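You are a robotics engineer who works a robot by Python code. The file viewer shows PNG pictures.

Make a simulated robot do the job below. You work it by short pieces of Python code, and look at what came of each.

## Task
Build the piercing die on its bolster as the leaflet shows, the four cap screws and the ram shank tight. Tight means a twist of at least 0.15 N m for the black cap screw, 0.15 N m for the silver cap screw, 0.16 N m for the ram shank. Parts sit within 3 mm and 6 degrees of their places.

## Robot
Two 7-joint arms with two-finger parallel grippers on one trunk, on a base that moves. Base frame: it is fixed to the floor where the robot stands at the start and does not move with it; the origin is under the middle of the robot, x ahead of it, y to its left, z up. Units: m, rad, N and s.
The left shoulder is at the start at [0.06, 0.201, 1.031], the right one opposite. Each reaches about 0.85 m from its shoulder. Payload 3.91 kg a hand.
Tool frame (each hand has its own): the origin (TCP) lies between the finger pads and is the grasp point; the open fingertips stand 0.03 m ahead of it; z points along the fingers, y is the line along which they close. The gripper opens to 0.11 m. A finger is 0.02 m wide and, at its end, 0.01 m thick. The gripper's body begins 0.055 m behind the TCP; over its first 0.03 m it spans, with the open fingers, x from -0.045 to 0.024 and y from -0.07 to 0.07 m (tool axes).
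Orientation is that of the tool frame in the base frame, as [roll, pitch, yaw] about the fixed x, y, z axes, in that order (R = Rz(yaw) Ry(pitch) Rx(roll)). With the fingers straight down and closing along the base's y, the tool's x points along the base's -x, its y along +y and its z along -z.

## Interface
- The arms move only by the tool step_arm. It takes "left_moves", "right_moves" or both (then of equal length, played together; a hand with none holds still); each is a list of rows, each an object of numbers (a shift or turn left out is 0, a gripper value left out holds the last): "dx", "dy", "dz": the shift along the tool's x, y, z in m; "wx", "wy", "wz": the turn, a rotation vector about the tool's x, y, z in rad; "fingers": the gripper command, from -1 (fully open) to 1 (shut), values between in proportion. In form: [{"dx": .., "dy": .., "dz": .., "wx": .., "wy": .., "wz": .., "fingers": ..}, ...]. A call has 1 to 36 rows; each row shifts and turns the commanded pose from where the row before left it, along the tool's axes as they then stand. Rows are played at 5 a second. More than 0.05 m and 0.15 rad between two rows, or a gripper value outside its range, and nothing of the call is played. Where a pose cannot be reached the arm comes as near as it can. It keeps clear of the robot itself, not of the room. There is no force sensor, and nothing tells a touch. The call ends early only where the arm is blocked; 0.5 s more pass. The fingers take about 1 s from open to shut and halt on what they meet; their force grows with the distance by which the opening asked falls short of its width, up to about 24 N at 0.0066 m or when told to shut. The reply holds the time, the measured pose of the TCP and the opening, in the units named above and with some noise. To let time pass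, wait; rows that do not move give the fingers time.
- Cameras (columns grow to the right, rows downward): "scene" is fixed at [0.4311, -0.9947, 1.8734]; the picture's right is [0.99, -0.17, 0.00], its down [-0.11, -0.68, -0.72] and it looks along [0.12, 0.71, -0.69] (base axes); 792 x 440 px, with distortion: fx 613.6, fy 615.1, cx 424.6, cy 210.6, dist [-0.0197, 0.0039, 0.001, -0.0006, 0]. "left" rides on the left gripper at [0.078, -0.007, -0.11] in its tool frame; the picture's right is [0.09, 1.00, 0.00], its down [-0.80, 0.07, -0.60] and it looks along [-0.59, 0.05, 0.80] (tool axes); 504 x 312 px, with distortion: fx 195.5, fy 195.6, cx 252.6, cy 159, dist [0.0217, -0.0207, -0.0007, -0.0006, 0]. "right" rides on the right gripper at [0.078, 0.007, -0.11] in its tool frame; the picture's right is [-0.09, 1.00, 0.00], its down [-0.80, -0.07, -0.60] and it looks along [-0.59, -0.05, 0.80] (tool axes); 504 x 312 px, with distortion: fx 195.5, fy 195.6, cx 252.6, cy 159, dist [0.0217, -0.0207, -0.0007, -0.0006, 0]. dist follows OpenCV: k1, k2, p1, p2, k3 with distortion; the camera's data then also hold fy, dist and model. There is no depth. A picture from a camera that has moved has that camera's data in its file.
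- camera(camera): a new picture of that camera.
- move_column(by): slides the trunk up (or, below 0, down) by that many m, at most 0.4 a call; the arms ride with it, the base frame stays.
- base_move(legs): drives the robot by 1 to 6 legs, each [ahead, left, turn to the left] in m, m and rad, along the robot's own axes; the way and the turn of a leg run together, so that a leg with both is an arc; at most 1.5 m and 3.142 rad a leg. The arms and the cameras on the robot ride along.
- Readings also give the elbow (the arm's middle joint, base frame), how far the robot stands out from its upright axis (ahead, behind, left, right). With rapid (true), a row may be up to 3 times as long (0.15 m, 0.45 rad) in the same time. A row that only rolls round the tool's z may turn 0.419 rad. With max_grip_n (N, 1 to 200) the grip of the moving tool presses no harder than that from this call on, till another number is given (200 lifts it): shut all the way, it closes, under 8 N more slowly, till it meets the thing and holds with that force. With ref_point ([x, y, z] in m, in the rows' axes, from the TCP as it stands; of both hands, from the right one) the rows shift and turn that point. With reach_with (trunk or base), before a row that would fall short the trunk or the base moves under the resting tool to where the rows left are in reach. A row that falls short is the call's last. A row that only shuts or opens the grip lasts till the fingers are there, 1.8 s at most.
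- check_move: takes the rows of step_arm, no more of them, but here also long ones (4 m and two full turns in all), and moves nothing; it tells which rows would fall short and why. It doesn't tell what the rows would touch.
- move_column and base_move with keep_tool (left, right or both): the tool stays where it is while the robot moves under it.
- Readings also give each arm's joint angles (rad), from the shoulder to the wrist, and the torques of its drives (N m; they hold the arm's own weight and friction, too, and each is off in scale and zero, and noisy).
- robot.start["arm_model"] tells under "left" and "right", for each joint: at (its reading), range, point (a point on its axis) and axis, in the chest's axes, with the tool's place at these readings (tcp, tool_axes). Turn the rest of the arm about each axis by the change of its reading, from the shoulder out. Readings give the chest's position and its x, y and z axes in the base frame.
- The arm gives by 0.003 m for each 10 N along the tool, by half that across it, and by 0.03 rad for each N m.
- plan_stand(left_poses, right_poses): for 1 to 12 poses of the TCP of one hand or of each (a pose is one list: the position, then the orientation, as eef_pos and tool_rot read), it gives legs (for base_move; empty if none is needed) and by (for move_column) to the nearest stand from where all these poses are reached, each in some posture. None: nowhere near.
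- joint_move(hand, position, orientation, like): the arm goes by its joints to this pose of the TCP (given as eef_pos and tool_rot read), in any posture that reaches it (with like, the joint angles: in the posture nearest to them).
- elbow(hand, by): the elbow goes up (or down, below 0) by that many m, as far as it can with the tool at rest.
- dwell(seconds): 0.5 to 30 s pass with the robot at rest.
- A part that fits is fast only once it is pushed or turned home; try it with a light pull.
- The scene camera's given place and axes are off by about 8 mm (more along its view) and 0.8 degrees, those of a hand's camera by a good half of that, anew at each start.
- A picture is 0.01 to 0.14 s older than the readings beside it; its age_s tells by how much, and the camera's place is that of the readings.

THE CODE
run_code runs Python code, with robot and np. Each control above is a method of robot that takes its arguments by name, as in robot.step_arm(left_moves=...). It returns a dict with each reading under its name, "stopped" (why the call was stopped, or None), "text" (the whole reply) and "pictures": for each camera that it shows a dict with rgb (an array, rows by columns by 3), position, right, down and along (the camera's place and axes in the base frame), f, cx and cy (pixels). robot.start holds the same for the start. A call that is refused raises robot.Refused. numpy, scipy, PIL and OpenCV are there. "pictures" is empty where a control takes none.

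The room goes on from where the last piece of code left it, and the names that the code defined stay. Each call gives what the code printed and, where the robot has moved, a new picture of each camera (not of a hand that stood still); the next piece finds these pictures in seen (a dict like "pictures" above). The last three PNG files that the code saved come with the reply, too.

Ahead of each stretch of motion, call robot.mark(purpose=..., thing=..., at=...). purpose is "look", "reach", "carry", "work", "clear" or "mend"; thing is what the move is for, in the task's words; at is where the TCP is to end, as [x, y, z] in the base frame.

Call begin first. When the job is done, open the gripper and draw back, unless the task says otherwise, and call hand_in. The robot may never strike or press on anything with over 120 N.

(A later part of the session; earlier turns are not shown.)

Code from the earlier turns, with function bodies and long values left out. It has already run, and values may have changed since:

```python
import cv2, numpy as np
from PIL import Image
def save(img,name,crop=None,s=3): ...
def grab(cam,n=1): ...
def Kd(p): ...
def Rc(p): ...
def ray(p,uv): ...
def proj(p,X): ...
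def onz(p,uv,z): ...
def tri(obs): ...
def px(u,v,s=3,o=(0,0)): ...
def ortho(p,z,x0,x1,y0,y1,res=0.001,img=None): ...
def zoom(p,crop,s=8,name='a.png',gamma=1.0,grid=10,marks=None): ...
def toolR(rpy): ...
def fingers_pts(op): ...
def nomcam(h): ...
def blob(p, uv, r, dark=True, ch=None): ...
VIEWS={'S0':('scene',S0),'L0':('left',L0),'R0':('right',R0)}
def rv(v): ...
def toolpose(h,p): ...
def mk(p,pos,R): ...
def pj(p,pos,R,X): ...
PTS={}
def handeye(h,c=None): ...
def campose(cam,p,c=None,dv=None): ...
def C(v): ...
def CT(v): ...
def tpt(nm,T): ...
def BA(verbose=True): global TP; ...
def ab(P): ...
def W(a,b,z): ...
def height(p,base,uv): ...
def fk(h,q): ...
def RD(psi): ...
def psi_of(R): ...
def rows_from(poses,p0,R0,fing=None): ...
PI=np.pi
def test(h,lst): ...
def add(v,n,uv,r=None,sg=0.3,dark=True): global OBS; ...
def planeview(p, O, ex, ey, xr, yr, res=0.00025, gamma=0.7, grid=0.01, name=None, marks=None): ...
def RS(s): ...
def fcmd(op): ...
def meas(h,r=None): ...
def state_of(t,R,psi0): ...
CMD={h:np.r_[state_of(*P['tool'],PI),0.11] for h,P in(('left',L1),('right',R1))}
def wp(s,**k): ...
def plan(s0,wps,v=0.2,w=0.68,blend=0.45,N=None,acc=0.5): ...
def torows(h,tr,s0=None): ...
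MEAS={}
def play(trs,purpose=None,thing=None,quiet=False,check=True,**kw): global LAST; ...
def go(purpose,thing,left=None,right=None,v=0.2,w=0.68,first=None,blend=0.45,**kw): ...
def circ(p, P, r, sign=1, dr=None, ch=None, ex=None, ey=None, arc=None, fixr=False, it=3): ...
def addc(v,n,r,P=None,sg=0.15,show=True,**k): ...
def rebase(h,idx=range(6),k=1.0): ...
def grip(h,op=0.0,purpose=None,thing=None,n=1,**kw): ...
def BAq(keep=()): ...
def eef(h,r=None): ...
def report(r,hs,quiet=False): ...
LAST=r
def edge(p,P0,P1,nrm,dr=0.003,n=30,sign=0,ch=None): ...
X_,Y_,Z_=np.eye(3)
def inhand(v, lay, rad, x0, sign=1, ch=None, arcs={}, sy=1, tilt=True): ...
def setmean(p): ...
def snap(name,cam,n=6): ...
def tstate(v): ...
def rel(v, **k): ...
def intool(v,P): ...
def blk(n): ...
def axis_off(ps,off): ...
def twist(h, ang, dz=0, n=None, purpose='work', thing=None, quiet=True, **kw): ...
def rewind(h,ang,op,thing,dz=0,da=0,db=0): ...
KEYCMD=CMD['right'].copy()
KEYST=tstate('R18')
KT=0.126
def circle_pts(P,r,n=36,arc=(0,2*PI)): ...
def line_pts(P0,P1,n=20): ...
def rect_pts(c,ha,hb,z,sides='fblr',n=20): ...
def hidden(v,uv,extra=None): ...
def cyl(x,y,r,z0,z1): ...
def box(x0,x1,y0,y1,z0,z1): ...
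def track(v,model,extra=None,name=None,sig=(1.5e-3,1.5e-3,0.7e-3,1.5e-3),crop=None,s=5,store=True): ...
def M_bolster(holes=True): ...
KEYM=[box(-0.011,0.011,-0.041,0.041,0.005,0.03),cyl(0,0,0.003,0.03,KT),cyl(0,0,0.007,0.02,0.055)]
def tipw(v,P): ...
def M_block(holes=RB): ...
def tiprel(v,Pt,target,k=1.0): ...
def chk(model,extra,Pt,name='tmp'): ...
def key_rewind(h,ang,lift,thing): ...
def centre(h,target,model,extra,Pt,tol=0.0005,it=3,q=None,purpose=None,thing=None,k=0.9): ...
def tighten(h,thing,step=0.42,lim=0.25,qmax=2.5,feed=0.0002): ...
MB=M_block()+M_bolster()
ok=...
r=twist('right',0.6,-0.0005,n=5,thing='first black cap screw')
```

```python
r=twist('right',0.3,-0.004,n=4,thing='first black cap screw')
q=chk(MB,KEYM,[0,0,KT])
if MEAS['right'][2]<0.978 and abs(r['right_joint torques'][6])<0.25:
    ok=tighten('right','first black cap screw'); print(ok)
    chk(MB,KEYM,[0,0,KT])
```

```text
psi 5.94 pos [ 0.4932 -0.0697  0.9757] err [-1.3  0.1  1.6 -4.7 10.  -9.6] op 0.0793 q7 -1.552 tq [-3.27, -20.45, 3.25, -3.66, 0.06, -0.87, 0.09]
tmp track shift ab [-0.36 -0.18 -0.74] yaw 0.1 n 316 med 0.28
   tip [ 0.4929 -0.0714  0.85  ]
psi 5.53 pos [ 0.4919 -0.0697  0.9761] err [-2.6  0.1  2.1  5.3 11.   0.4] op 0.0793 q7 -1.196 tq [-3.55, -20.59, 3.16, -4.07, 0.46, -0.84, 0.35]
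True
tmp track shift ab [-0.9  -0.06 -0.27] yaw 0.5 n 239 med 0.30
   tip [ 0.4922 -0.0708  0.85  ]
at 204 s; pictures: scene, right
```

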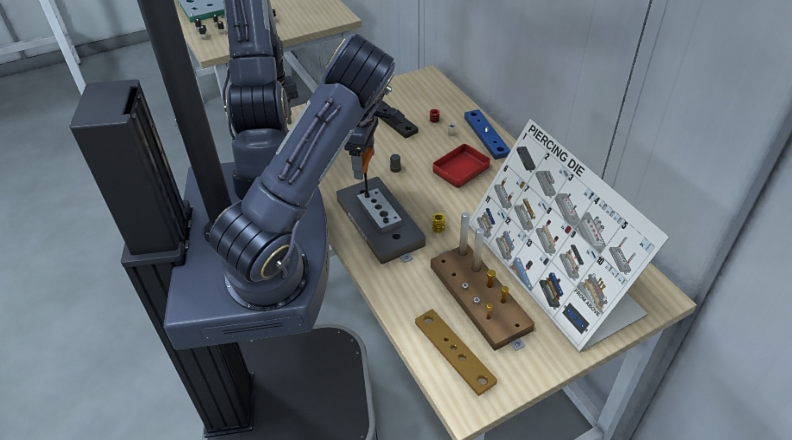

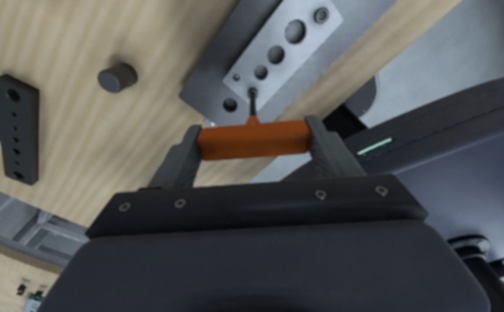

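```python
r=twist('right',0.08,-1e-6,n=2,thing='first black cap screw')
```

```text
psi 5.45 pos [ 0.4923 -0.0699  0.9761] err [-2.2 -0.1  2.1  7.3  8.  -0.6] op 0.0793 q7 -1.131 tq [-2.9, -21.18, 2.83, -3.99, 0.29, -0.65, 0.52]
at 204 s; pictures: scene, right
```

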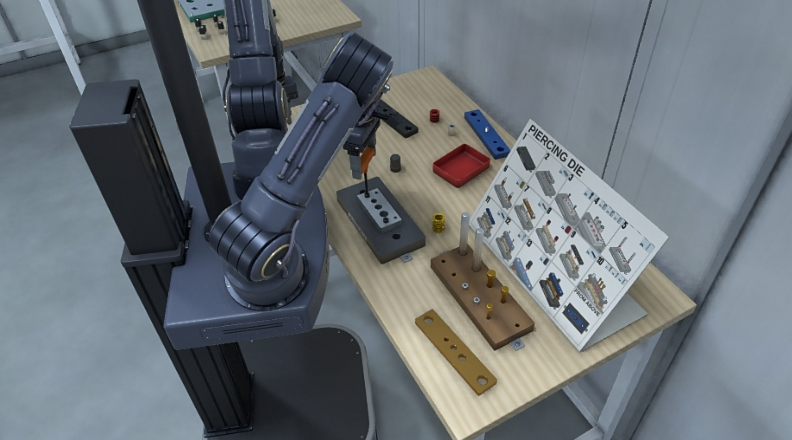

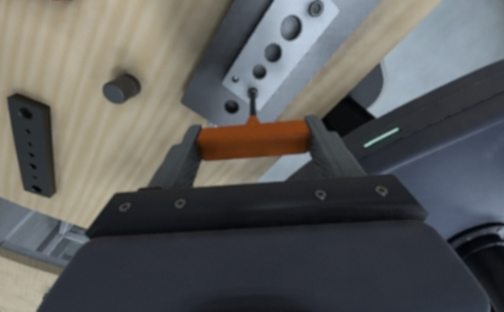

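```python
r=play({'right':np.array([wp(CMD['right'],dpsi=0.05,dz=0.001)]*2)},'clear','first black cap screw',quiet=True)
L8=snap('L8','left'); 
Q,rr,e=circ(C('L8'),PTS['btnS'],0.0062,sign=-1,dr=0.002); print('btnS',ab(Q),rr*2,e,ab(PTS['btnS']))
Qi,ri,e=circ(C('L8'),PTS['btnS'],0.003,sign=1,dr=0.0012); print('btnS inner',ab(Qi),ri*2,e)
bS=ab(Qi); wl=rel('L8',a=bS[0],b=bS[1],z=0.8277-0.0075+0.03,ty=0,tx=0,op=0.028); print(wl)
r=go('carry','T-handle key',right=[dict(dz=0.045,dpsi=0.02),dict(a=0.53,b=-0.38,z=1.02,psi=5.0),dict(a=KEYCMD[0],b=KEYCMD[1],z=1.01,psi=KEYCMD[3],ty=KEYCMD[4],tx=KEYCMD[5]),dict(z=0.966)],blend=0.5,first='right')
R25=snap('R25','right')
c=C('R25'); hb=onz(c,blob(R25,proj(c,W(0.601,-0.5496,0.8245))+[0,-0.5],4.5),0.8245); print('hole',ab(hb),'tip',ab(tipw('R25',[0,0,KT])))
zoom(R25,(215,60,295,130),12,'a.png',0.7,marks=[proj(c,hb),proj(CT('R25'),[0,0,KT])])
```

```text
btnS [0.4078 0.2956 0.8277] 0.013495036380077147 0.0003300678826375632 [0.4077 0.2954 0.8277]
btnS inner [0.4076 0.2954 0.8277] 0.006417323601656254 0.0001340371108040698
{'a': np.float64(0.4082366765770134), 'b': np.float64(0.296682700425408), 'z': np.float64(0.8534905701848939), 'ty': np.float64(0.0008281387710900645), 'tx': np.float64(0.0034376420173962336), 'op': 0.028}
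right at [ 0.5974 -0.5508  0.9705  4.7075] err [-4.9 -0.8  4.5 -4.6  0.7  3.1] cam-eef [ 1.5 -1.2  0.9  0.4 -0.5  0.8] op 0.0793 
    q [0.17, 0.73, 0.17, 1.44, -0.54, 1.03, -1.67] tq [-4.33, -22.97, 2.0, -4.3, -0.13, -0.04, 0.1]
hole [ 0.6008 -0.5494  0.8245] tip [ 0.5985 -0.5514  0.8449]
at 209 s; pictures: scene, right, a.png
```

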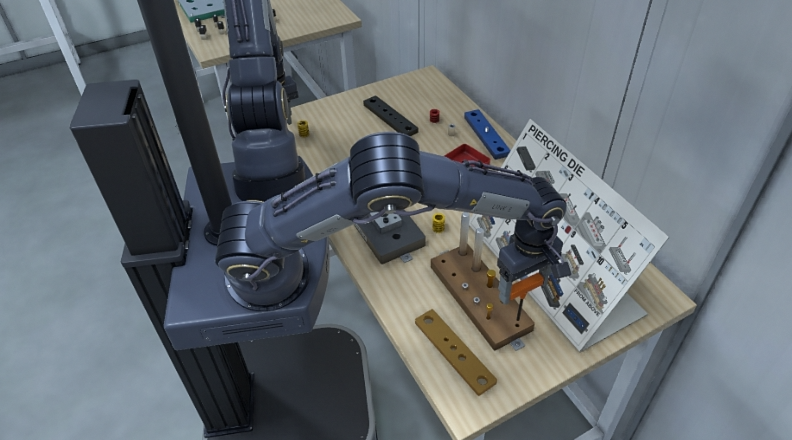

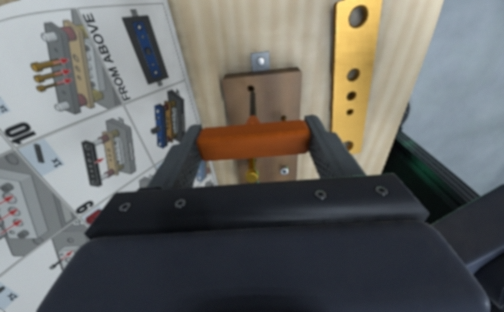

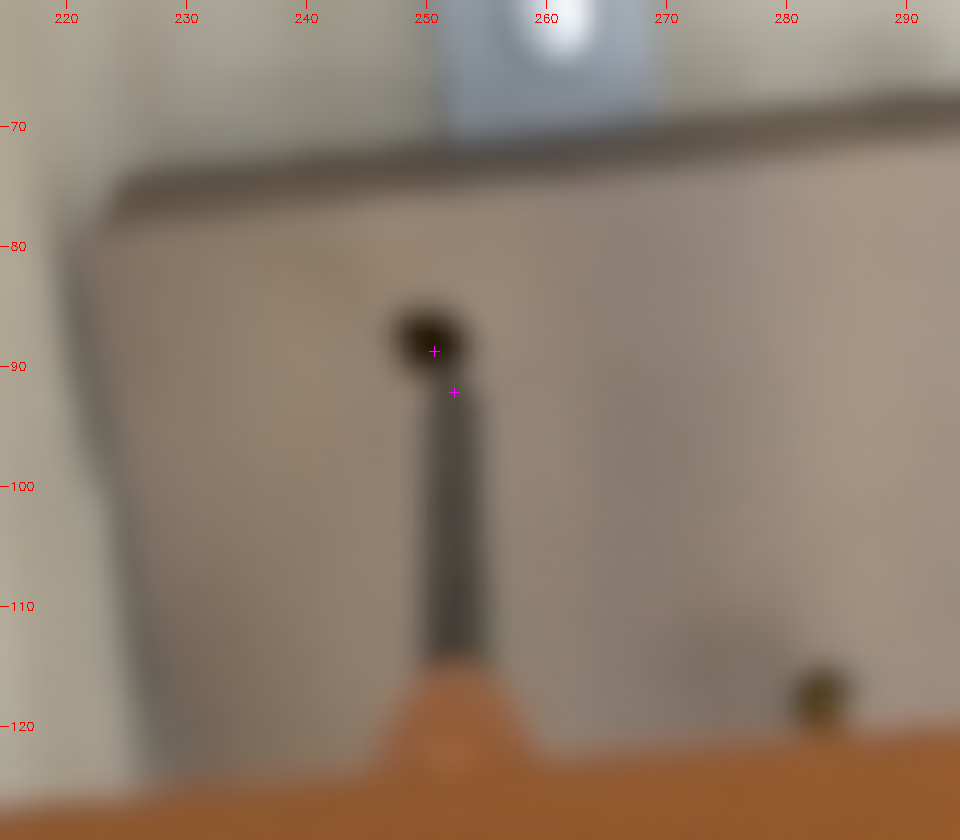

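```python
hb=onz(c,(250.3,88.0),0.8245); print(ab(hb))
w_=tiprel('R25',[0,0,KT],[*ab(hb)[:2],0.829])
r=go('carry','T-handle key',right=[w_],left=[wl],v=0.04,first='right')
R26=snap('R26','right'); c=C('R26'); print('tip',ab(tipw('R26',[0,0,KT])))
L9=snap('L9','left')
a=zoom(R26,(230,70,280,120),14,None,0.7,marks=[proj(c,hb),proj(CT('R25'),[0,0,KT])])
b=zoom(L9,(220,115,270,165),14,None,0.7,marks=[proj(CT('L9'),[0,0,0.0225]),proj(C('L9'),Qi)])
Image.fromarray(np.hstack([a,b])).save('a.png')
```

```text
[ 0.6012 -0.5505  0.8245]
right at [ 0.5998 -0.5488  0.9534  4.7075] err [-5.2  0.3  3.3 -4.6  0.7  3.1] cam-eef [ 0.9  0.4  0.  -0.1  0.2  0.2] op 0.0793 
    q [0.17, 0.76, 0.16, 1.44, -0.55, 1.0, -1.66] tq [-4.07, -23.3, 1.89, -4.11, -0.15, -0.06, 0.07]
left at [0.4077 0.2968 0.8519 1.5703] err [-0.5  0.1 -1.6 -1.5 -4.8  1.2] cam-eef [ 1.1 -0.6  0.7  2.   1.5  1.1] op 0.0282 
    q [1.5, 0.37, -0.03, 2.25, -0.04, 0.18, -2.7] tq [0.47, -14.63, 0.41, -1.58, 0.03, 0.01, -0.09]
tip [ 0.6006 -0.5486  0.8274]
at 212 s; pictures: scene, right, left, a.png
```

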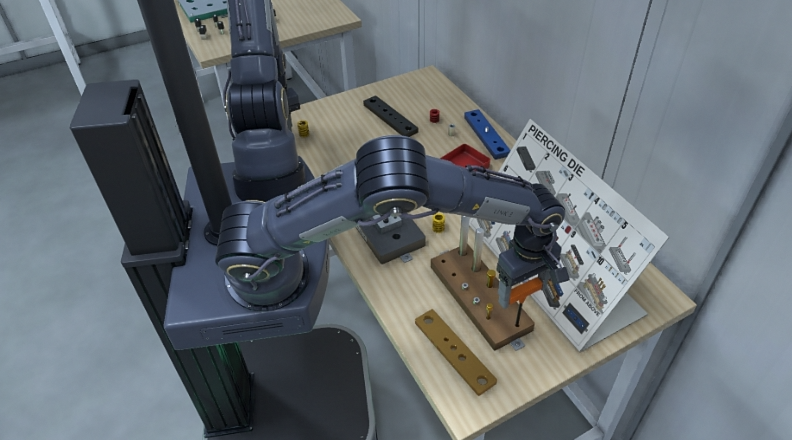

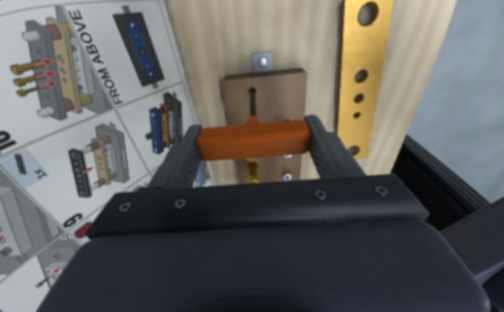

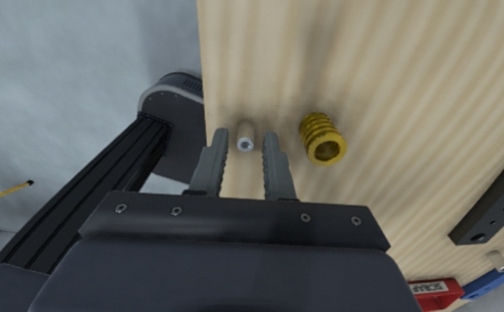

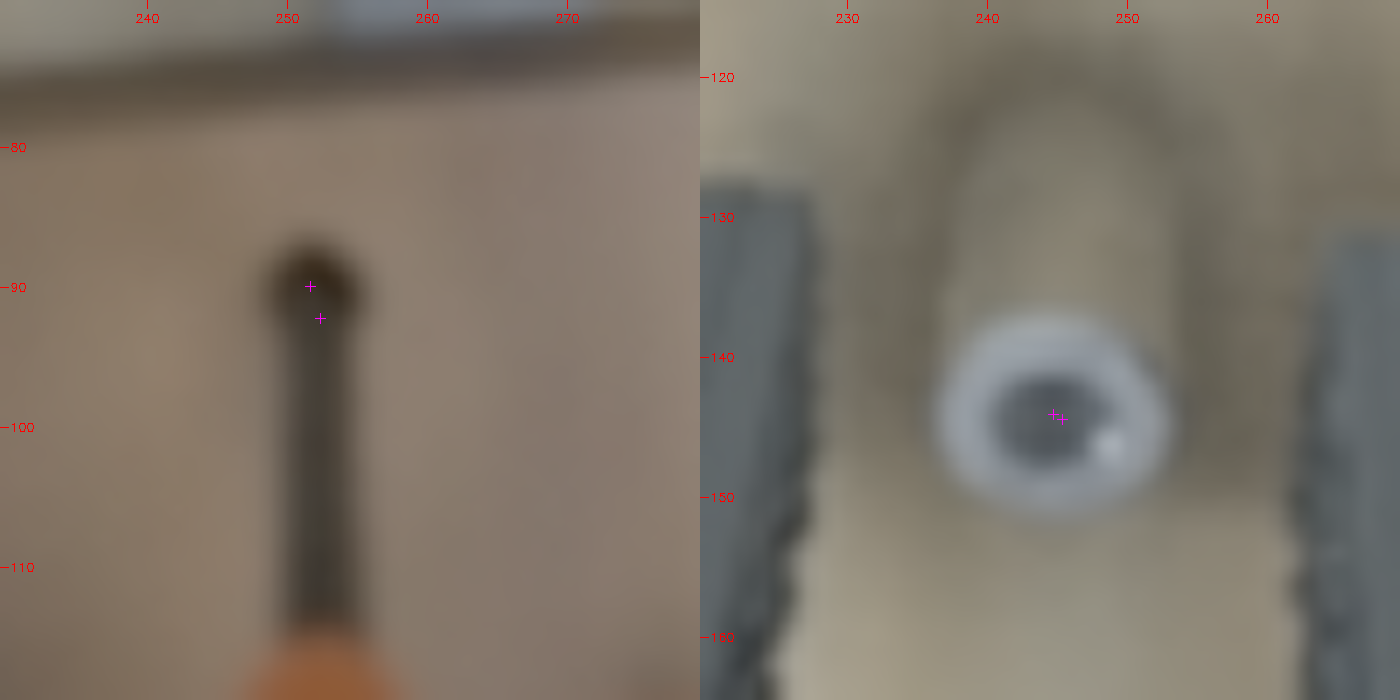

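```python
r=go('carry','T-handle key',right=[dict(da=0.0005,db=-0.0013,dz=-0.001),dict(dz=-0.0255)],left=[dict(dz=-0.0015,da=-0.0003,op=0.022)],v=0.03,first='right')
print(MEAS['right'][2]-KEYST[2])
if abs(MEAS['right'][2]-KEYST[2])<0.002:
    r=play({'right':np.array([wp(CMD['right'],op=0.096)]*2),'left':np.array([wp(CMD['left'],op=0)]*2)},'clear','T-handle key',check=False)
    L10=snap('L10','left'); zoom(L10,(220,115,270,165),14,'a.png',0.7,marks=[proj(CT('L9'),[0,0,0.0225])])
```

```text
right at [ 0.6018 -0.5493  0.9259  4.7075] err [-3.7  1.1  2.3 -4.6 -0.3  2.1] cam-eef [-0.4  0.   1.5 -0.3  1.6 -1.8] op 0.0793 
    q [0.18, 0.81, 0.14, 1.44, -0.57, 0.95, -1.64] tq [-4.53, -23.85, 1.82, -3.96, -0.15, -0.4, 0.11]
left at [0.4067 0.298  0.8496 1.5703] err [-1.2  1.3 -2.4 -1.5 -4.8  3.2] cam-eef [ 1.6 -2.4  0.7  1.8  0.4 -1. ] op 0.0223 
    q [1.5, 0.38, -0.03, 2.25, -0.04, 0.17, -2.7] tq [0.07, -14.11, 0.14, -1.79, 0.03, -0.01, -0.07]
-0.0008229664487737764
right at [ 0.6022 -0.5491  0.9264  4.7075] err [-3.3  1.4  2.8 -4.6 -0.3 -0.1] cam-eef [-0.2 -1.5  0.5 -0.1  1.7 -0.9] op 0.0968 
    q [0.18, 0.81, 0.14, 1.44, -0.57, 0.95, -1.64] tq [-4.1, -23.93, 1.71, -3.58, -0.14, 0.0, 0.12]
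left at [0.4077 0.2959 0.849  1.5683] err [-0.3 -0.7 -3.  -3.5  1.2 -0.8] cam-eef [0.9 0.7 2.1 4.  3.  0.5] op 0.0132 
    q [1.49, 0.38, -0.03, 2.26, -0.05, 0.16, -2.7] tq [-0.21, -14.22, -0.08, -1.77, 0.0, 0.07, -0.04]
at 215 s; pictures: scene, right, left, a.png
```

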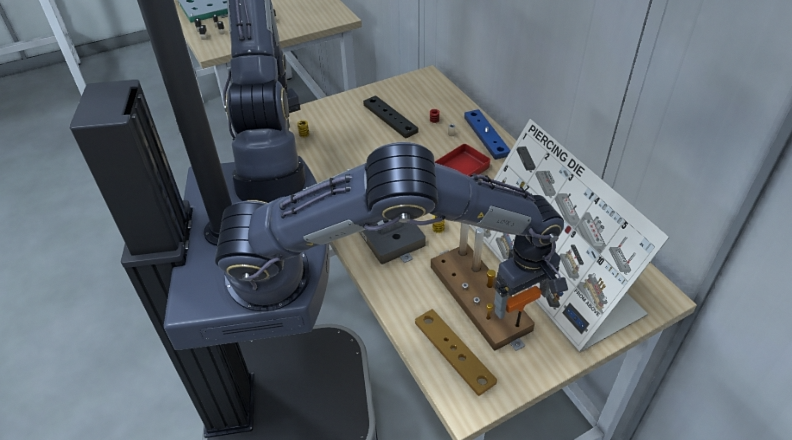

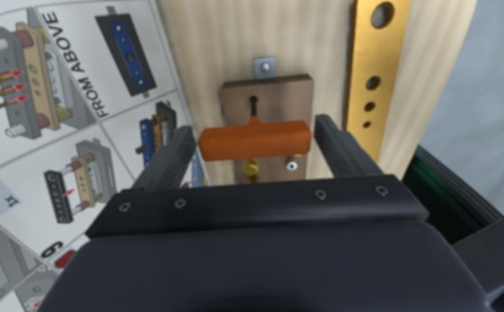

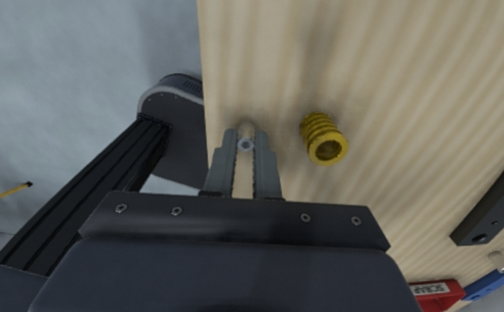

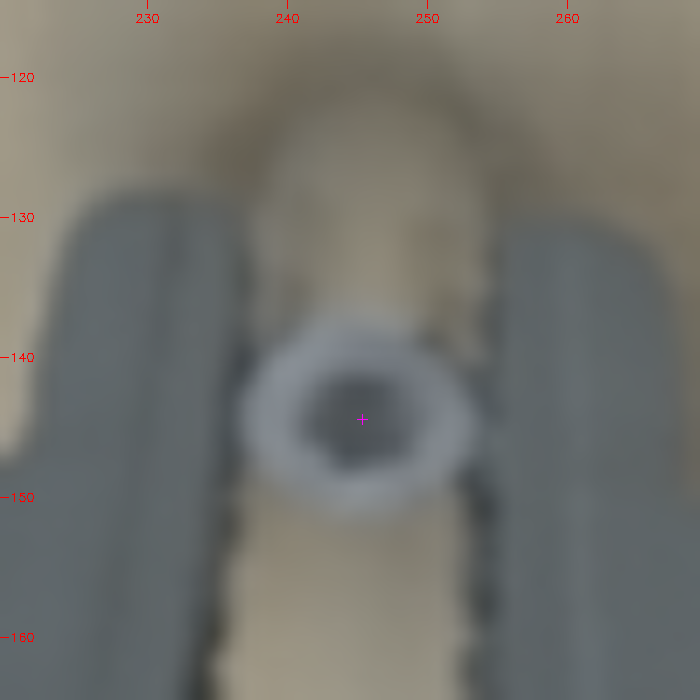

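```python
CMD['right'][:4]+=np.array([-0.0033,0.0007,0.003,-0.0046]); CMD['left'][2]-=0.0015
tg=ab(blk('dieSm')); p2=ab(PTS['pil2']); print(p2,ab(PTS['pil1']))
r=go('carry','small die button',left=[dict(z=0.93),dict(a=0.51,b=0.22,z=0.935),dict(a=0.545,b=0.06,z=0.935),dict(a=tg[0]+0.0008,b=tg[1],z=0.935,ty=0.002,tx=0),dict(z=0.909)],
     right=[dict(z=1.01),dict(a=p2[0],b=p2[1],z=1.01,op=0.04),dict(z=0.995)])
L11=snap('L11','left'); R27=snap('R27','right')
BT=[cyl(0,0,0.0075,0.02,0.053)]
track('L11',MB,BT,'a.png')
Qi,ri,e=circ(CT('L11'),[0,0,0.0223],0.0032,sign=1,dr=0.0012,ex=X_,ey=Y_); print('in hand',Qi,ri)
print(ab(tipw('L11',[Qi[0],Qi[1],0.052])),tg)
zoom(L11,(210,90,285,165),12,'b.png',0.7,marks=[proj(CT('L11'),Qi+[0,0,z]) for z in(0,0.0297)]+[proj(C('L11'),blk('dieSm'))])
```

```text
[ 0.6094 -0.3799  0.9476] [ 0.6097 -0.3246  0.9476]
left at [ 0.5011 -0.0912  0.9099  1.5663] err [ 0.6  2.3  0.9 -5.5 -3.  -3.6] cam-eef [-0.6  0.4 -0.   4.6  1.7  1.6] op 0.0132 
    q [0.02, 0.56, 0.29, 2.4, -1.09, 0.56, 0.05] tq [-3.25, -11.36, 2.24, -2.3, -0.07, -0.09, -0.07]
right at [ 0.6067 -0.3795  0.9938  4.7055] err [-2.7  0.4 -1.2 -2.   0.7  4.1] cam-eef [ 0.9 -1.2 -0.7  0.7  4.5 -1.3] op 0.0396 
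    q [-0.16, 0.72, 0.2, 1.6, -0.55, 1.02, -1.26] tq [-3.6, -19.86, 1.75, -4.23, -0.14, -0.07, 0.05]
L11 track shift ab [-0.3   0.07  0.4 ] yaw -0.2 n 124 med 0.28
in hand [-0.0001 -0.      0.0223] 0.003349286787894852
[ 0.5006 -0.0911  0.8583] [ 0.4997 -0.0935  0.8485]
at 219 s; pictures: scene, right, left, a.png, b.png
```

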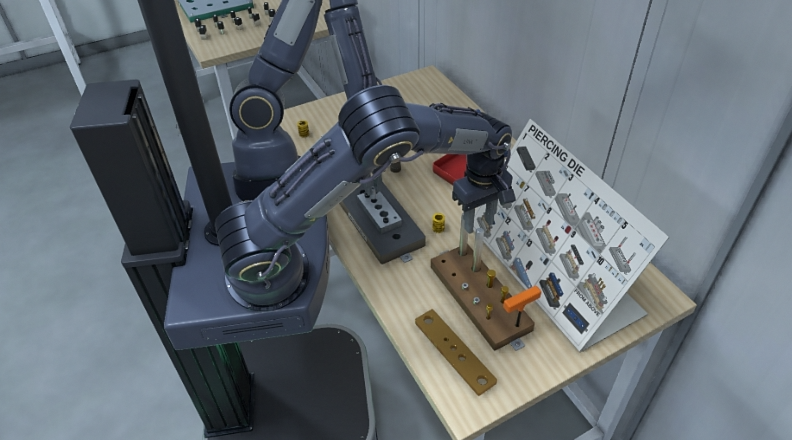

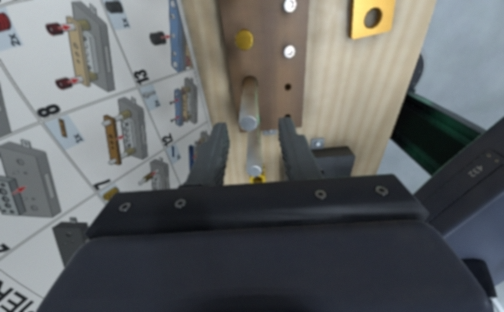

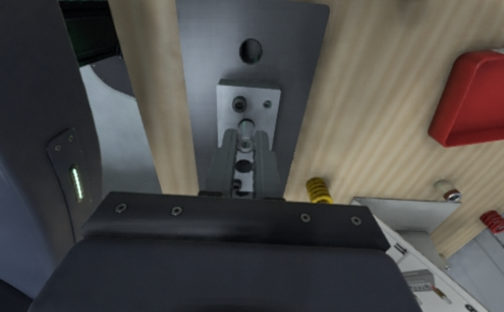

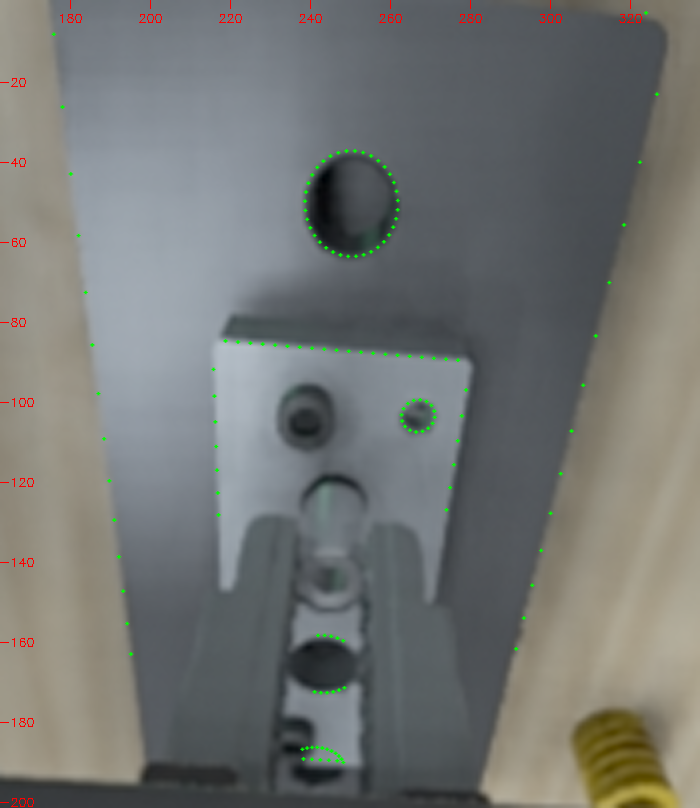

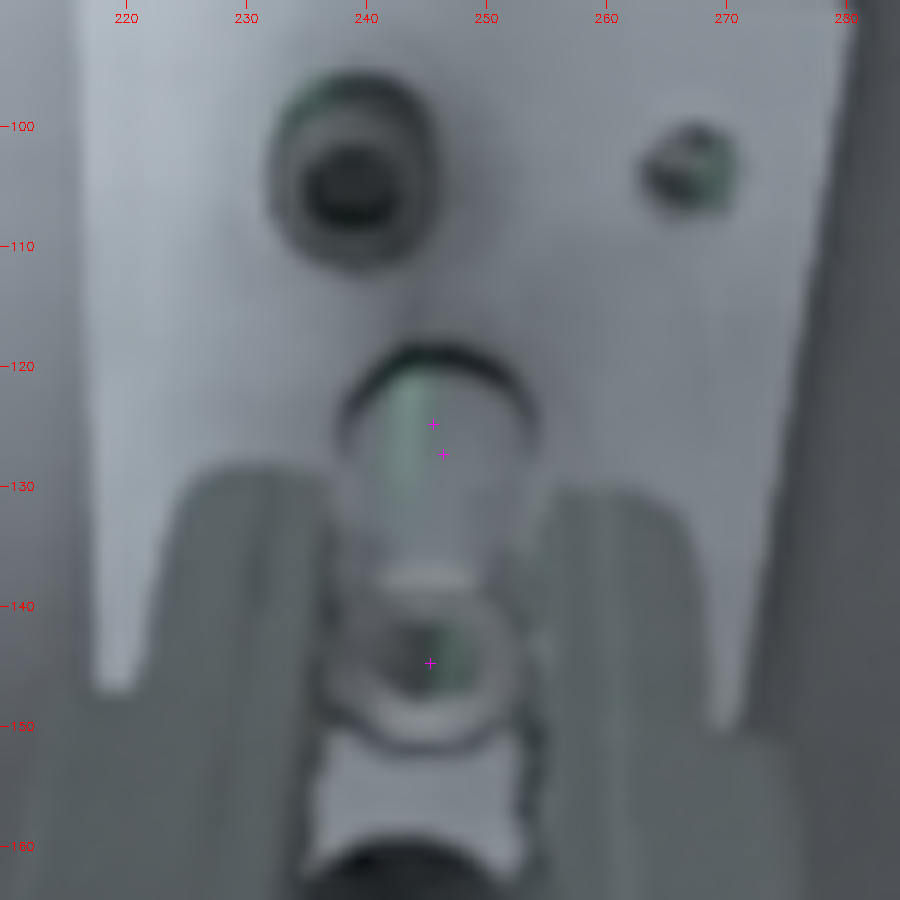

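```python
PB=[0.0003,0,0.052]
w_=tiprel('L11',PB,[tg[0],tg[1],0.8505],0.9)
r=go('carry','small die button',left=[w_],v=0.03)
q=centre('left',tg,MB,BT,PB,tol=0.0006,it=2)
p=VIEWS['Ltmp'][1]; zoom(p,(210,90,285,165),12,'b.png',0.7,marks=[proj(CT('L11'),PB)]+[proj(C('Ltmp'),circle_pts(blk('dieSm'),0.0078)[0])])
```

```text
left at [ 0.4982 -0.0959  0.9028  1.5663] err [-1.4  0.3  1.6 -5.5 -3.  -3.6] cam-eef [-0.5  0.3  0.7  3.   1.3 -0.6] op 0.0132 
    q [-0.01, 0.6, 0.27, 2.39, -1.13, 0.55, 0.11] tq [-3.78, -10.76, 2.18, -2.26, -0.05, -0.14, -0.01]
Ltmp track shift ab [ 0.06 -0.03 -0.08] yaw 0.0 n 135 med 0.26
   tip [ 0.4982 -0.0955  0.8511]
Ltmp track shift ab [ 0.39 -0.17 -0.52] yaw -0.1 n 122 med 0.20
   tip [ 0.5004 -0.0932  0.8504]
Ltmp track shift ab [-0.21 -0.33  1.15] yaw 0.5 n 123 med 0.28
   tip [ 0.4999 -0.0934  0.8514]
at 222 s; pictures: scene, left, b.png
```

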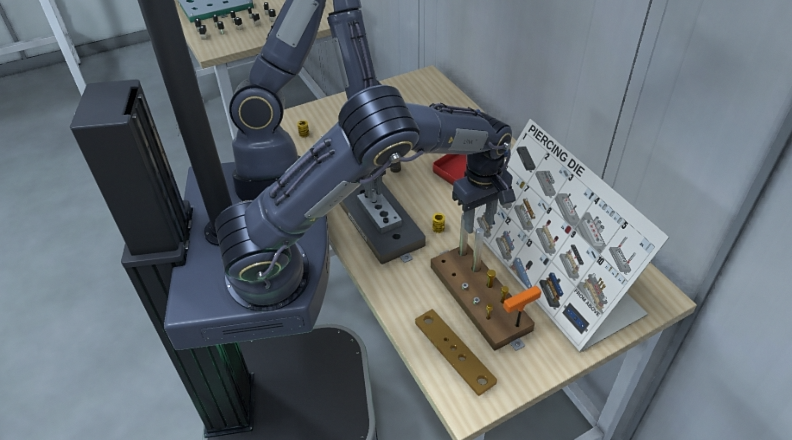

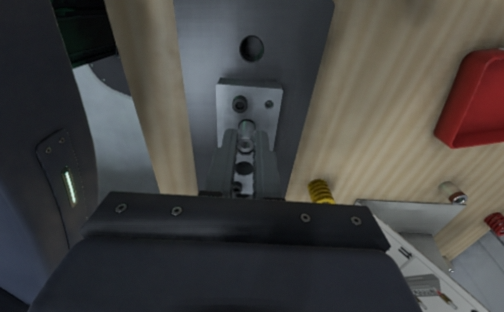

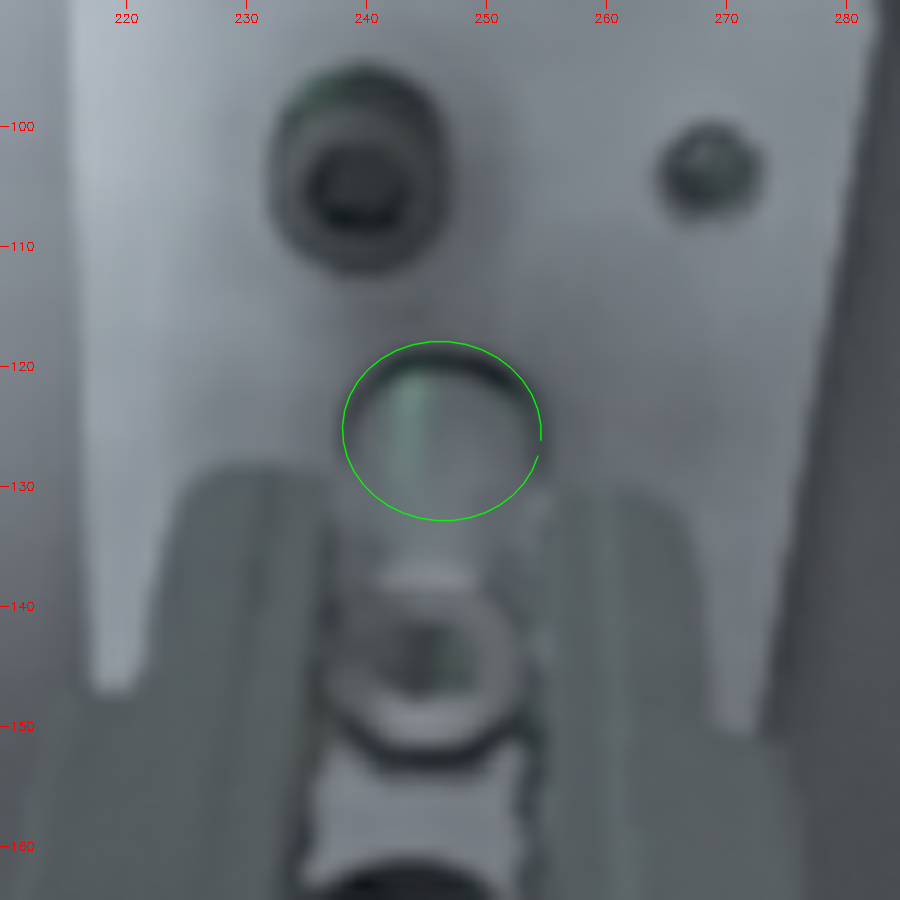

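```python
def push(h,dz,thing,v=0.02,purpose='work',**k):
    z0=MEAS[h][2]; r=go(purpose,thing,**{h:[dict(dz=dz,**k)]},v=v,quiet=True)
    print('moved %.1f of %.1f'%((MEAS[h][2]-z0)*1e3,dz*1e3),'pos',MEAS[h][:3],'err',((MEAS[h]-CMD[h][:6])*1e3).round(1),'op',r[h+'_opening'],'tq',r[h+'_joint torques'])
    return MEAS[h][2]-z0
d=push('left',-0.007,'small die button',purpose='carry')
if d<-0.0052:
    d=push('left',-0.018,'small die button',v=0.025)
q=chk(MB,BT,PB,'L12')
zoom(VIEWS['L12'][1],(210,90,285,165),12,'b.png',0.7,marks=[proj(CT('L11'),[0,0,0.0223])]+[proj(C('L12'),circle_pts(blk('dieSm'),0.0078)[0])])
```

```text
moved -6.5 of -7.0 pos [ 0.5002 -0.0934  0.8952] err [-0.   1.3  1.  -3.5 -0.  -4.6] op 0.0132 tq [-3.85, -11.68, 3.22, -1.95, 0.22, -0.6, -0.1]
moved -14.4 of -18.0 pos [ 0.4999 -0.0938  0.8808] err [-0.3  0.8  4.6 -3.5 -2.  -5.6] op 0.0132 tq [-4.16, -8.89, 2.4, -1.33, 0.26, -0.9, -0.02]
L12 track shift ab [ 0.15 -0.66  0.29] yaw -0.4 n 124 med 0.28
   tip [ 0.5002 -0.0941  0.8293]
at 224 s; pictures: scene, left, b.png
```

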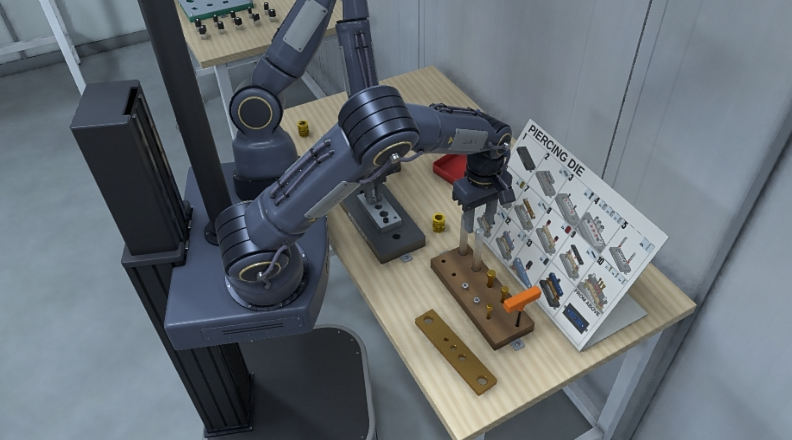

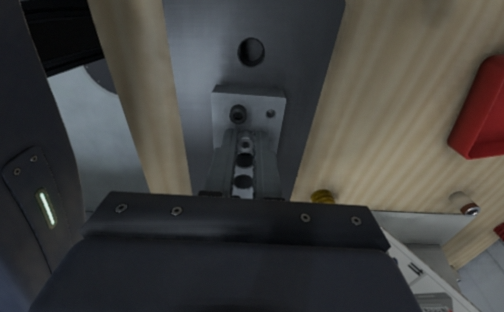

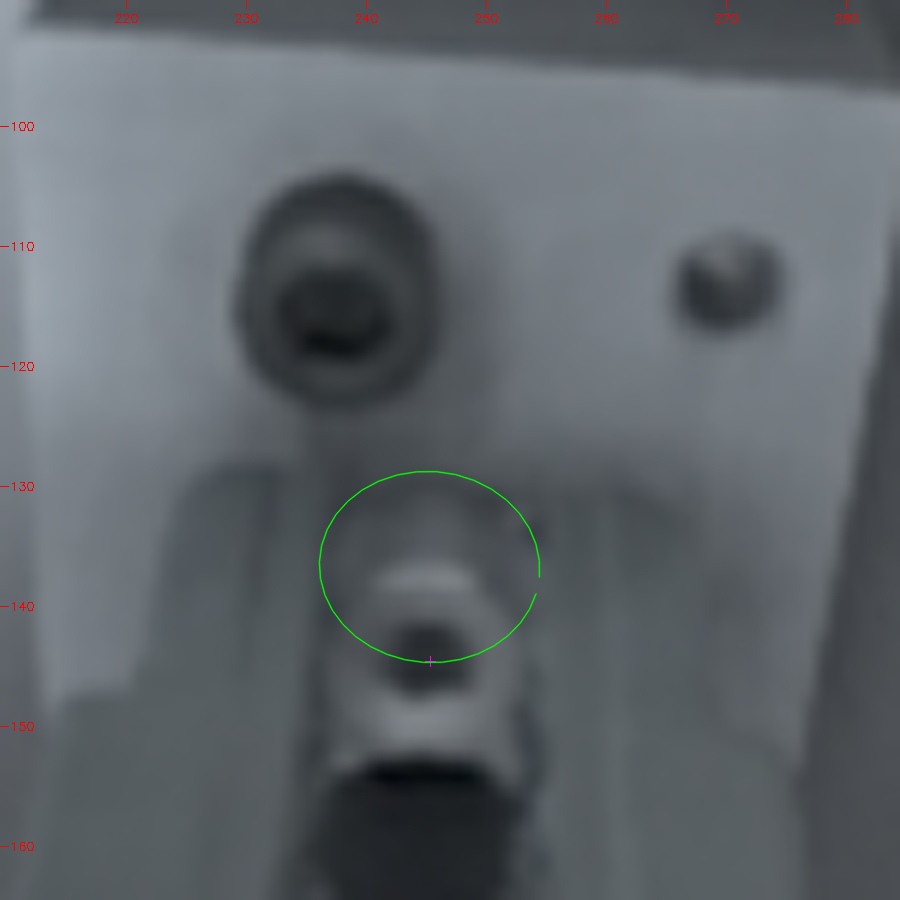

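```python
d=push('left',-0.003,'small die button',v=0.015)
q=chk(MB,BT,PB,'L13'); print(circ(CT('L13'),[0,0,0.0223],0.0032,sign=1,dr=0.0012,ex=X_,ey=Y_))
d=push('left',0.009,'small die button',v=0.02)
q=chk(MB,BT,PB,'L14'); print(circ(CT('L14'),[0,0,0.0223],0.0032,sign=1,dr=0.0012,ex=X_,ey=Y_))
```

```text
moved -0.5 of -3.0 pos [ 0.5    -0.094   0.8803] err [-0.2  0.7  7.1 -3.5 -2.  -4.6] op 0.0132 tq [-2.69, -4.67, 1.35, 0.17, 0.36, -1.49, -0.09]
L13 track shift ab [ 0.07 -0.2   0.09] yaw -0.5 n 124 med 0.32
   tip [ 0.5002 -0.0942  0.8288]
(array([-0.0002, -0.0001,  0.0223]), np.float64(0.003252248741719959), np.float64(0.00022597031247513694))
moved 2.4 of 9.0 pos [ 0.5    -0.0928  0.8827] err [-0.2  1.9  0.5 -3.5 -3.  -2.6] op 0.0132 tq [-4.13, -12.61, 2.39, -1.85, -0.13, -0.18, 0.0]
L14 track shift ab [ 0.47 -1.31  0.87] yaw -0.1 n 123 med 0.25
   tip [ 0.5006 -0.094   0.8321]
(array([-0.0003,  0.    ,  0.0223]), np.float64(0.0033154999774685384), np.float64(0.00021074833426171065))
at 227 s; pictures: scene
```

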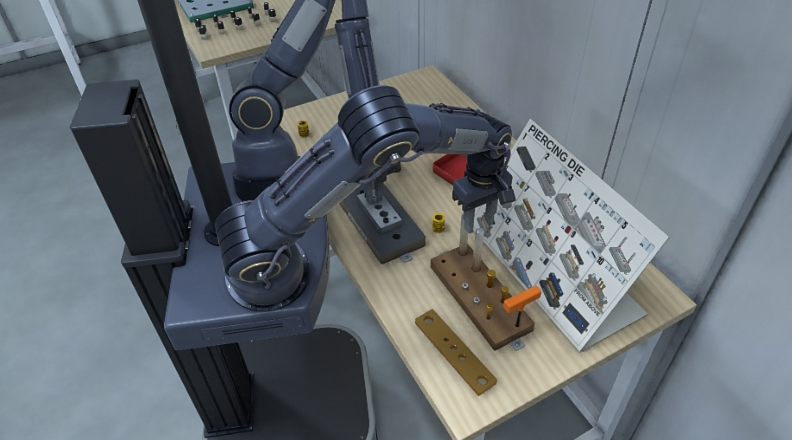

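```python
d=push('left',-0.004,'small die button',v=0.02)
r=grip('left',0.03,'clear','small die button',n=2,quiet=True)
b2=ab(PTS['btn2']); print(b2)
r=go('reach','large die button',left=[dict(z=0.93),dict(a=b2[0],b=b2[1],z=0.925,op=0.04,ty=0.002,tx=0.002),dict(z=0.885)])
L15=snap('L15','left'); zoom(L15,(200,80,300,170),10,'a.png',0.8,marks=[proj(C('L15'),PTS['btn2'])])
```

```text
moved -3.4 of -4.0 pos [ 0.4999 -0.0944  0.8793] err [-0.3  0.3  1.1 -4.5 -3.  -4.6] op 0.0131 tq [-4.46, -9.77, 2.17, 0.53, 0.31, -0.32, 0.01]
[0.84   0.095  0.8285]
left at [0.8412 0.096  0.8861 1.5673] err [ 1.2  1.   1.1 -4.5  1.  -0.4] cam-eef [-0.8 -0.   1.3 -2.   1.4 -1.3] op 0.0397 
    q [0.63, 0.92, 0.37, 1.18, -0.72, 1.04, -1.28] tq [-6.16, -21.75, 3.89, -6.48, 0.0, 0.01, -0.04]
at 233 s; pictures: scene, left, a.png
```

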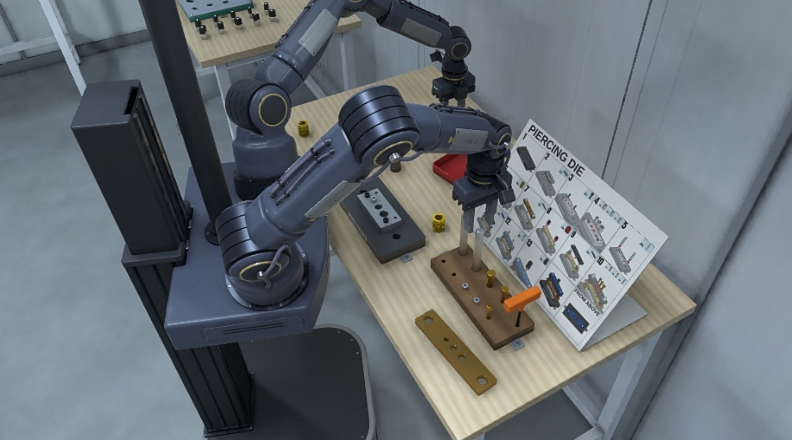

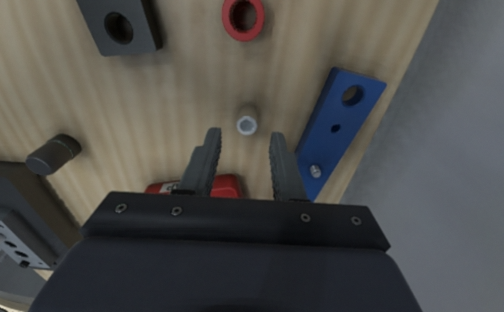

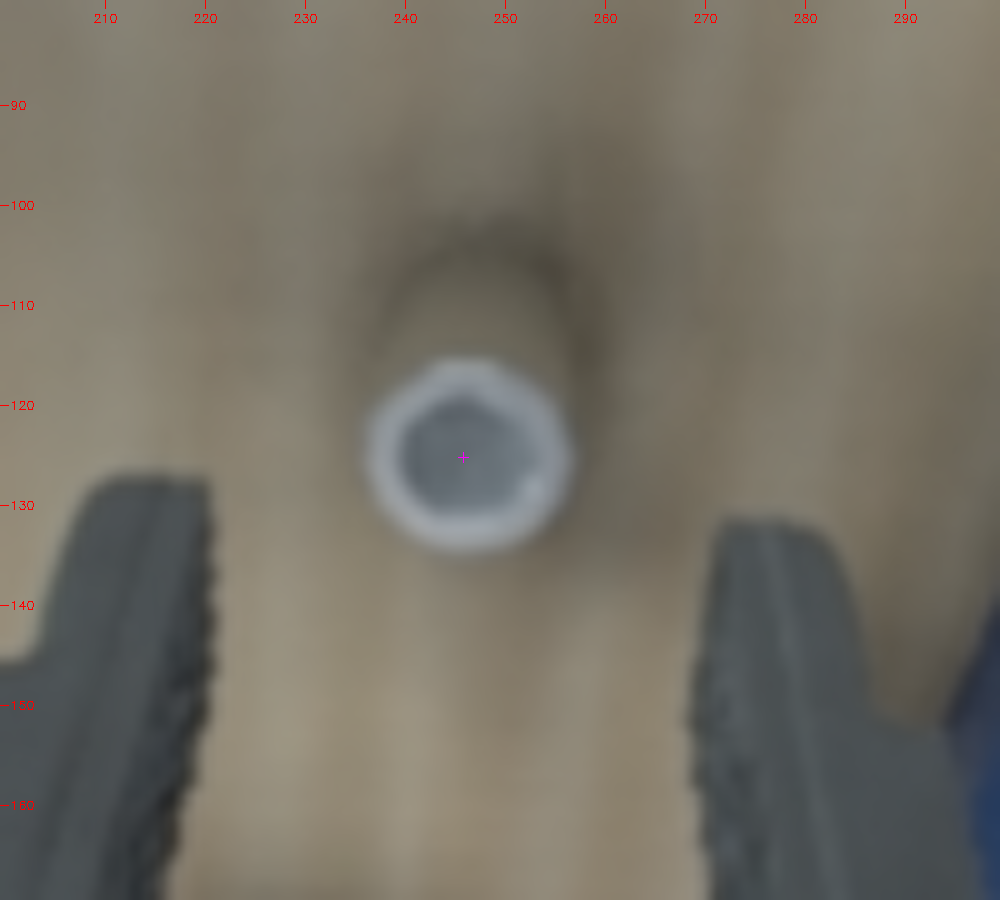

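```python
c=C('L15')
Qo,ro,e=circ(c,np.r_[PTS['btn2'][:2],0.8277],0.0098,sign=-1,dr=0.002); print('btn2',ab(Qo),ro*2,e)
Qr,rr,e=circ(c,PTS['rsp'],0.009,sign=0,dr=0.003); print('rsp',ab(Qr),rr*2,e,ab(PTS['rsp']))
addc('L15','rsp',0.009,sign=0,dr=0.003,sg=.3); addc('L15','bluL',0.0102,sign=0,sg=.3); addc('L15','bluSL',0.0045,sign=0,sg=.3); addc('L15','blkR',0.0102,sign=1,sg=.4)
bL=ab(Qo); wl=rel('L15',a=bL[0],b=bL[1],z=0.8505,ty=0,tx=0,op=0.032); print(wl)
r=go('reach','large die button',left=[wl],v=0.05)
r=grip('left',0)
L16=snap('L16','left'); zt=tstate('L16')[2]; ZTOP=zt-0.8277; ZBOT=zt-0.7985
Qi,ri,e=circ(CT('L16'),[0,0,ZTOP],0.0065,sign=1,dr=0.0015,ex=X_,ey=Y_); print('in hand',Qi,ri*2,e)
tg=ab(blk('dieBig'))
r=go('carry','large die button',left=[dict(z=0.93),dict(a=tg[0]+0.0005,b=tg[1]-0.0005-Qi[0],z=0.935,ty=0.002,tx=0.003),dict(z=0.904)])
BT=[cyl(0,0,0.0105,0.02,0.053)]; PB=[Qi[0],0,ZBOT]
MB2=M_block(['dieBig','dieMid','dieDowN','dieDowF'])+M_bolster()
q=chk(MB2,BT,PB,'L17'); print(tg)
print(circ(CT('L17'),[0,0,ZTOP],0.0065,sign=1,dr=0.0015,ex=X_,ey=Y_))
zoom(VIEWS['L17'][1],(210,90,285,165),12,'b.png',0.7,marks=[proj(CT('L17'),PB),proj(CT('L17'),Qi)]+[proj(C('L17'),circle_pts(blk('dieBig'),0.0105)[0])])
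```

```text
btn2 [0.8406 0.0944 0.8277] 0.019639503636014105 0.00023769962170978344
rsp [0.8329 0.1787 0.8274] 0.01948819058719346 0.0004358079182658492 [0.8325 0.1788 0.8274]
L15 rsp shift [ 0.36 -0.08] dia 19.49 rms 0.44
L15 bluL shift [-1.03  0.6 ] dia 19.59 rms 0.53
L15 bluSL shift [0.31 0.82] dia 8.86 rms 0.35
L15 blkR shift [-0.02 -0.05] dia 21.75 rms 0.09
{'a': np.float64(0.8398326785103606), 'b': np.float64(0.0934596865262309), 'z': np.float64(0.8487738413124924), 'ty': np.float64(-0.0017216884977035826), 'tx': np.float64(0.0010511418771642687), 'op': 0.032}
left at [0.8398 0.093  0.8478 1.5663] err [-0.  -0.4 -1.  -5.5 -3.3 -5.6] cam-eef [-0.1 -0.9  1.5  1.3  1.6  1.7] op 0.0315 
    q [0.63, 0.99, 0.35, 1.17, -0.74, 0.97, -1.27] tq [-6.52, -21.63, 3.75, -6.46, 0.03, 0.15, -0.1]
left at [0.8397 0.0931 0.8477 1.5663] err [-0.1 -0.3 -1.1 -5.5 -3.3 -3.6] cam-eef [-0.2 -1.   1.4  1.4  1.2  1. ] op 0.0187 
    q [0.63, 0.99, 0.35, 1.17, -0.74, 0.98, -1.27] tq [-6.29, -21.92, 3.7, -5.99, 0.01, 0.04, -0.04]
in hand [ 0.0008 -0.0004  0.0207] 0.013042981092928984 0.00031071981146026405
left at [ 0.5012 -0.1468  0.9043  1.5663] err [ 0.8 -0.4  0.3 -5.5 -1.  -2.4] cam-eef [-0.5 -0.8  0.3  2.7  3.2  1.4] op 0.0187 
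    q [-0.12, 0.69, 0.32, 2.27, -1.04, 0.62, 0.13] tq [-4.61, -11.96, 2.65, -2.66, -0.07, -0.07, 0.0]
L17 track shift ab [-0.79  0.7   0.41] yaw 1.3 n 150 med 0.27
   tip [ 0.5001 -0.1455  0.8549]
[ 0.4999 -0.1451  0.8485]
(array([ 0.0007, -0.0007,  0.0207]), np.float64(0.006154845757062585), np.float64(0.0004256653819587045))
at 239 s; pictures: scene, left, b.png
```

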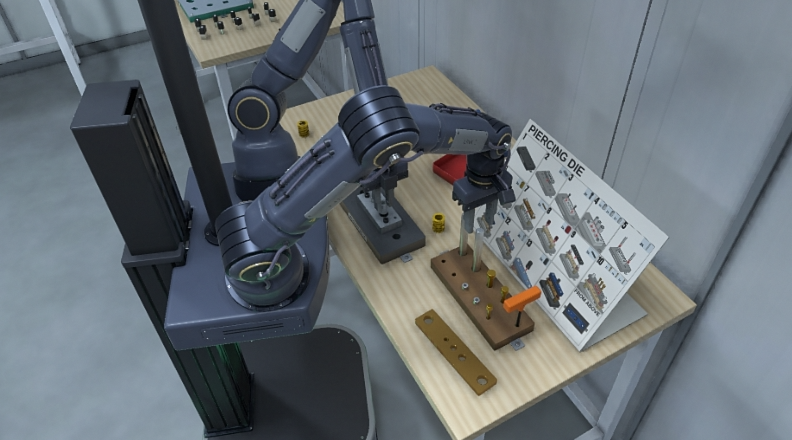

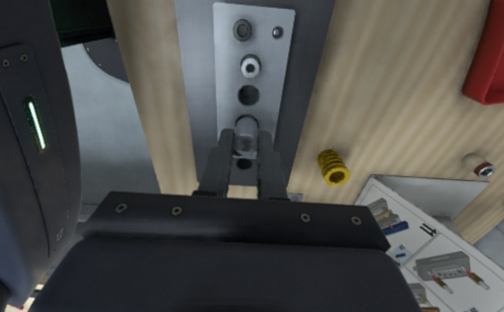

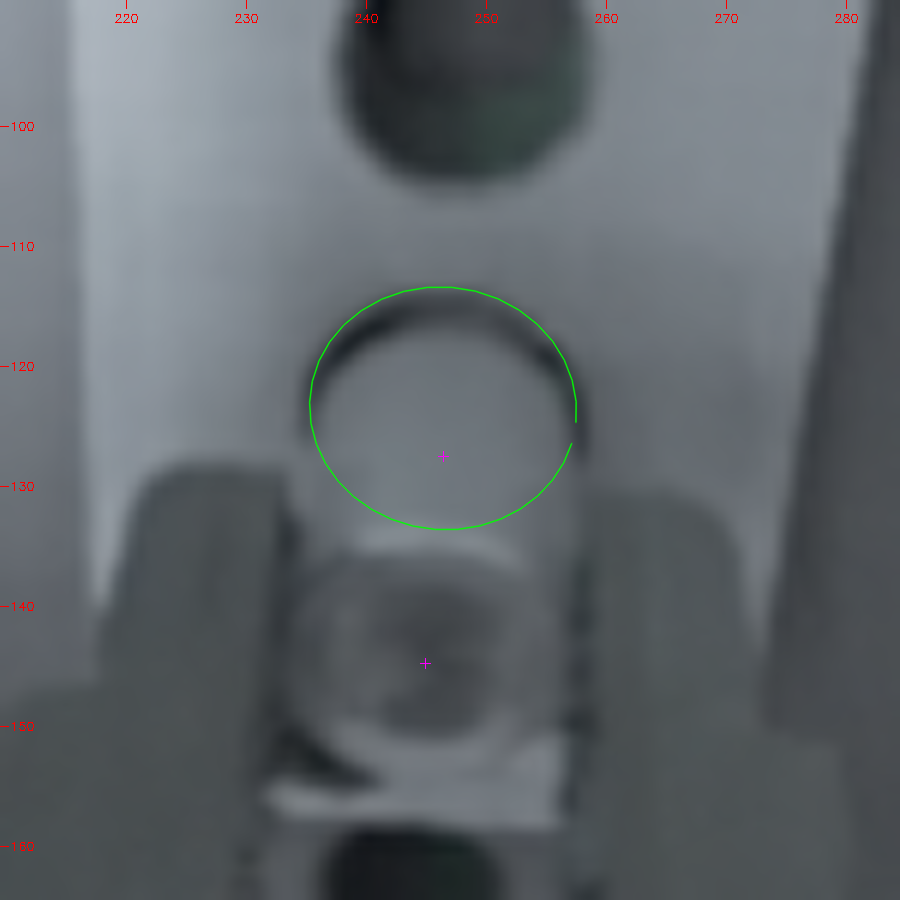

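```python
d=push('left',-0.0105,'large die button',purpose='carry',v=0.025)
if d<-0.0087:
    d=push('left',0.8785-MEAS['left'][2]-0.0015,'large die button',v=0.025)
q=chk(MB2,BT,PB,'L18')
zoom(VIEWS['L18'][1],(210,90,285,165),12,'b.png',0.7,marks=[proj(CT('L17'),Qi)]+[proj(C('L18'),circle_pts(blk('dieBig'),0.0105)[0])])
```

```text
moved -9.8 of -10.5 pos [ 0.5011 -0.1468  0.8945] err [ 0.8 -0.4  1.  -6.5 -2.  -2.4] op 0.0187 tq [-3.27, -12.28, 2.16, -2.47, 0.11, 0.54, -0.09]
moved -13.9 of -17.5 pos [ 0.501  -0.1469  0.8806] err [ 0.6 -0.5  4.6 -3.5 -3.  -4.6] op 0.0187 tq [-2.29, -10.8, 0.29, -1.29, -0.1, 0.63, -0.13]
L18 track shift ab [ 0.01 -0.39  0.04] yaw 0.4 n 128 med 0.25
   tip [ 0.5002 -0.1461  0.8304]
at 242 s; pictures: scene, left, b.png
```

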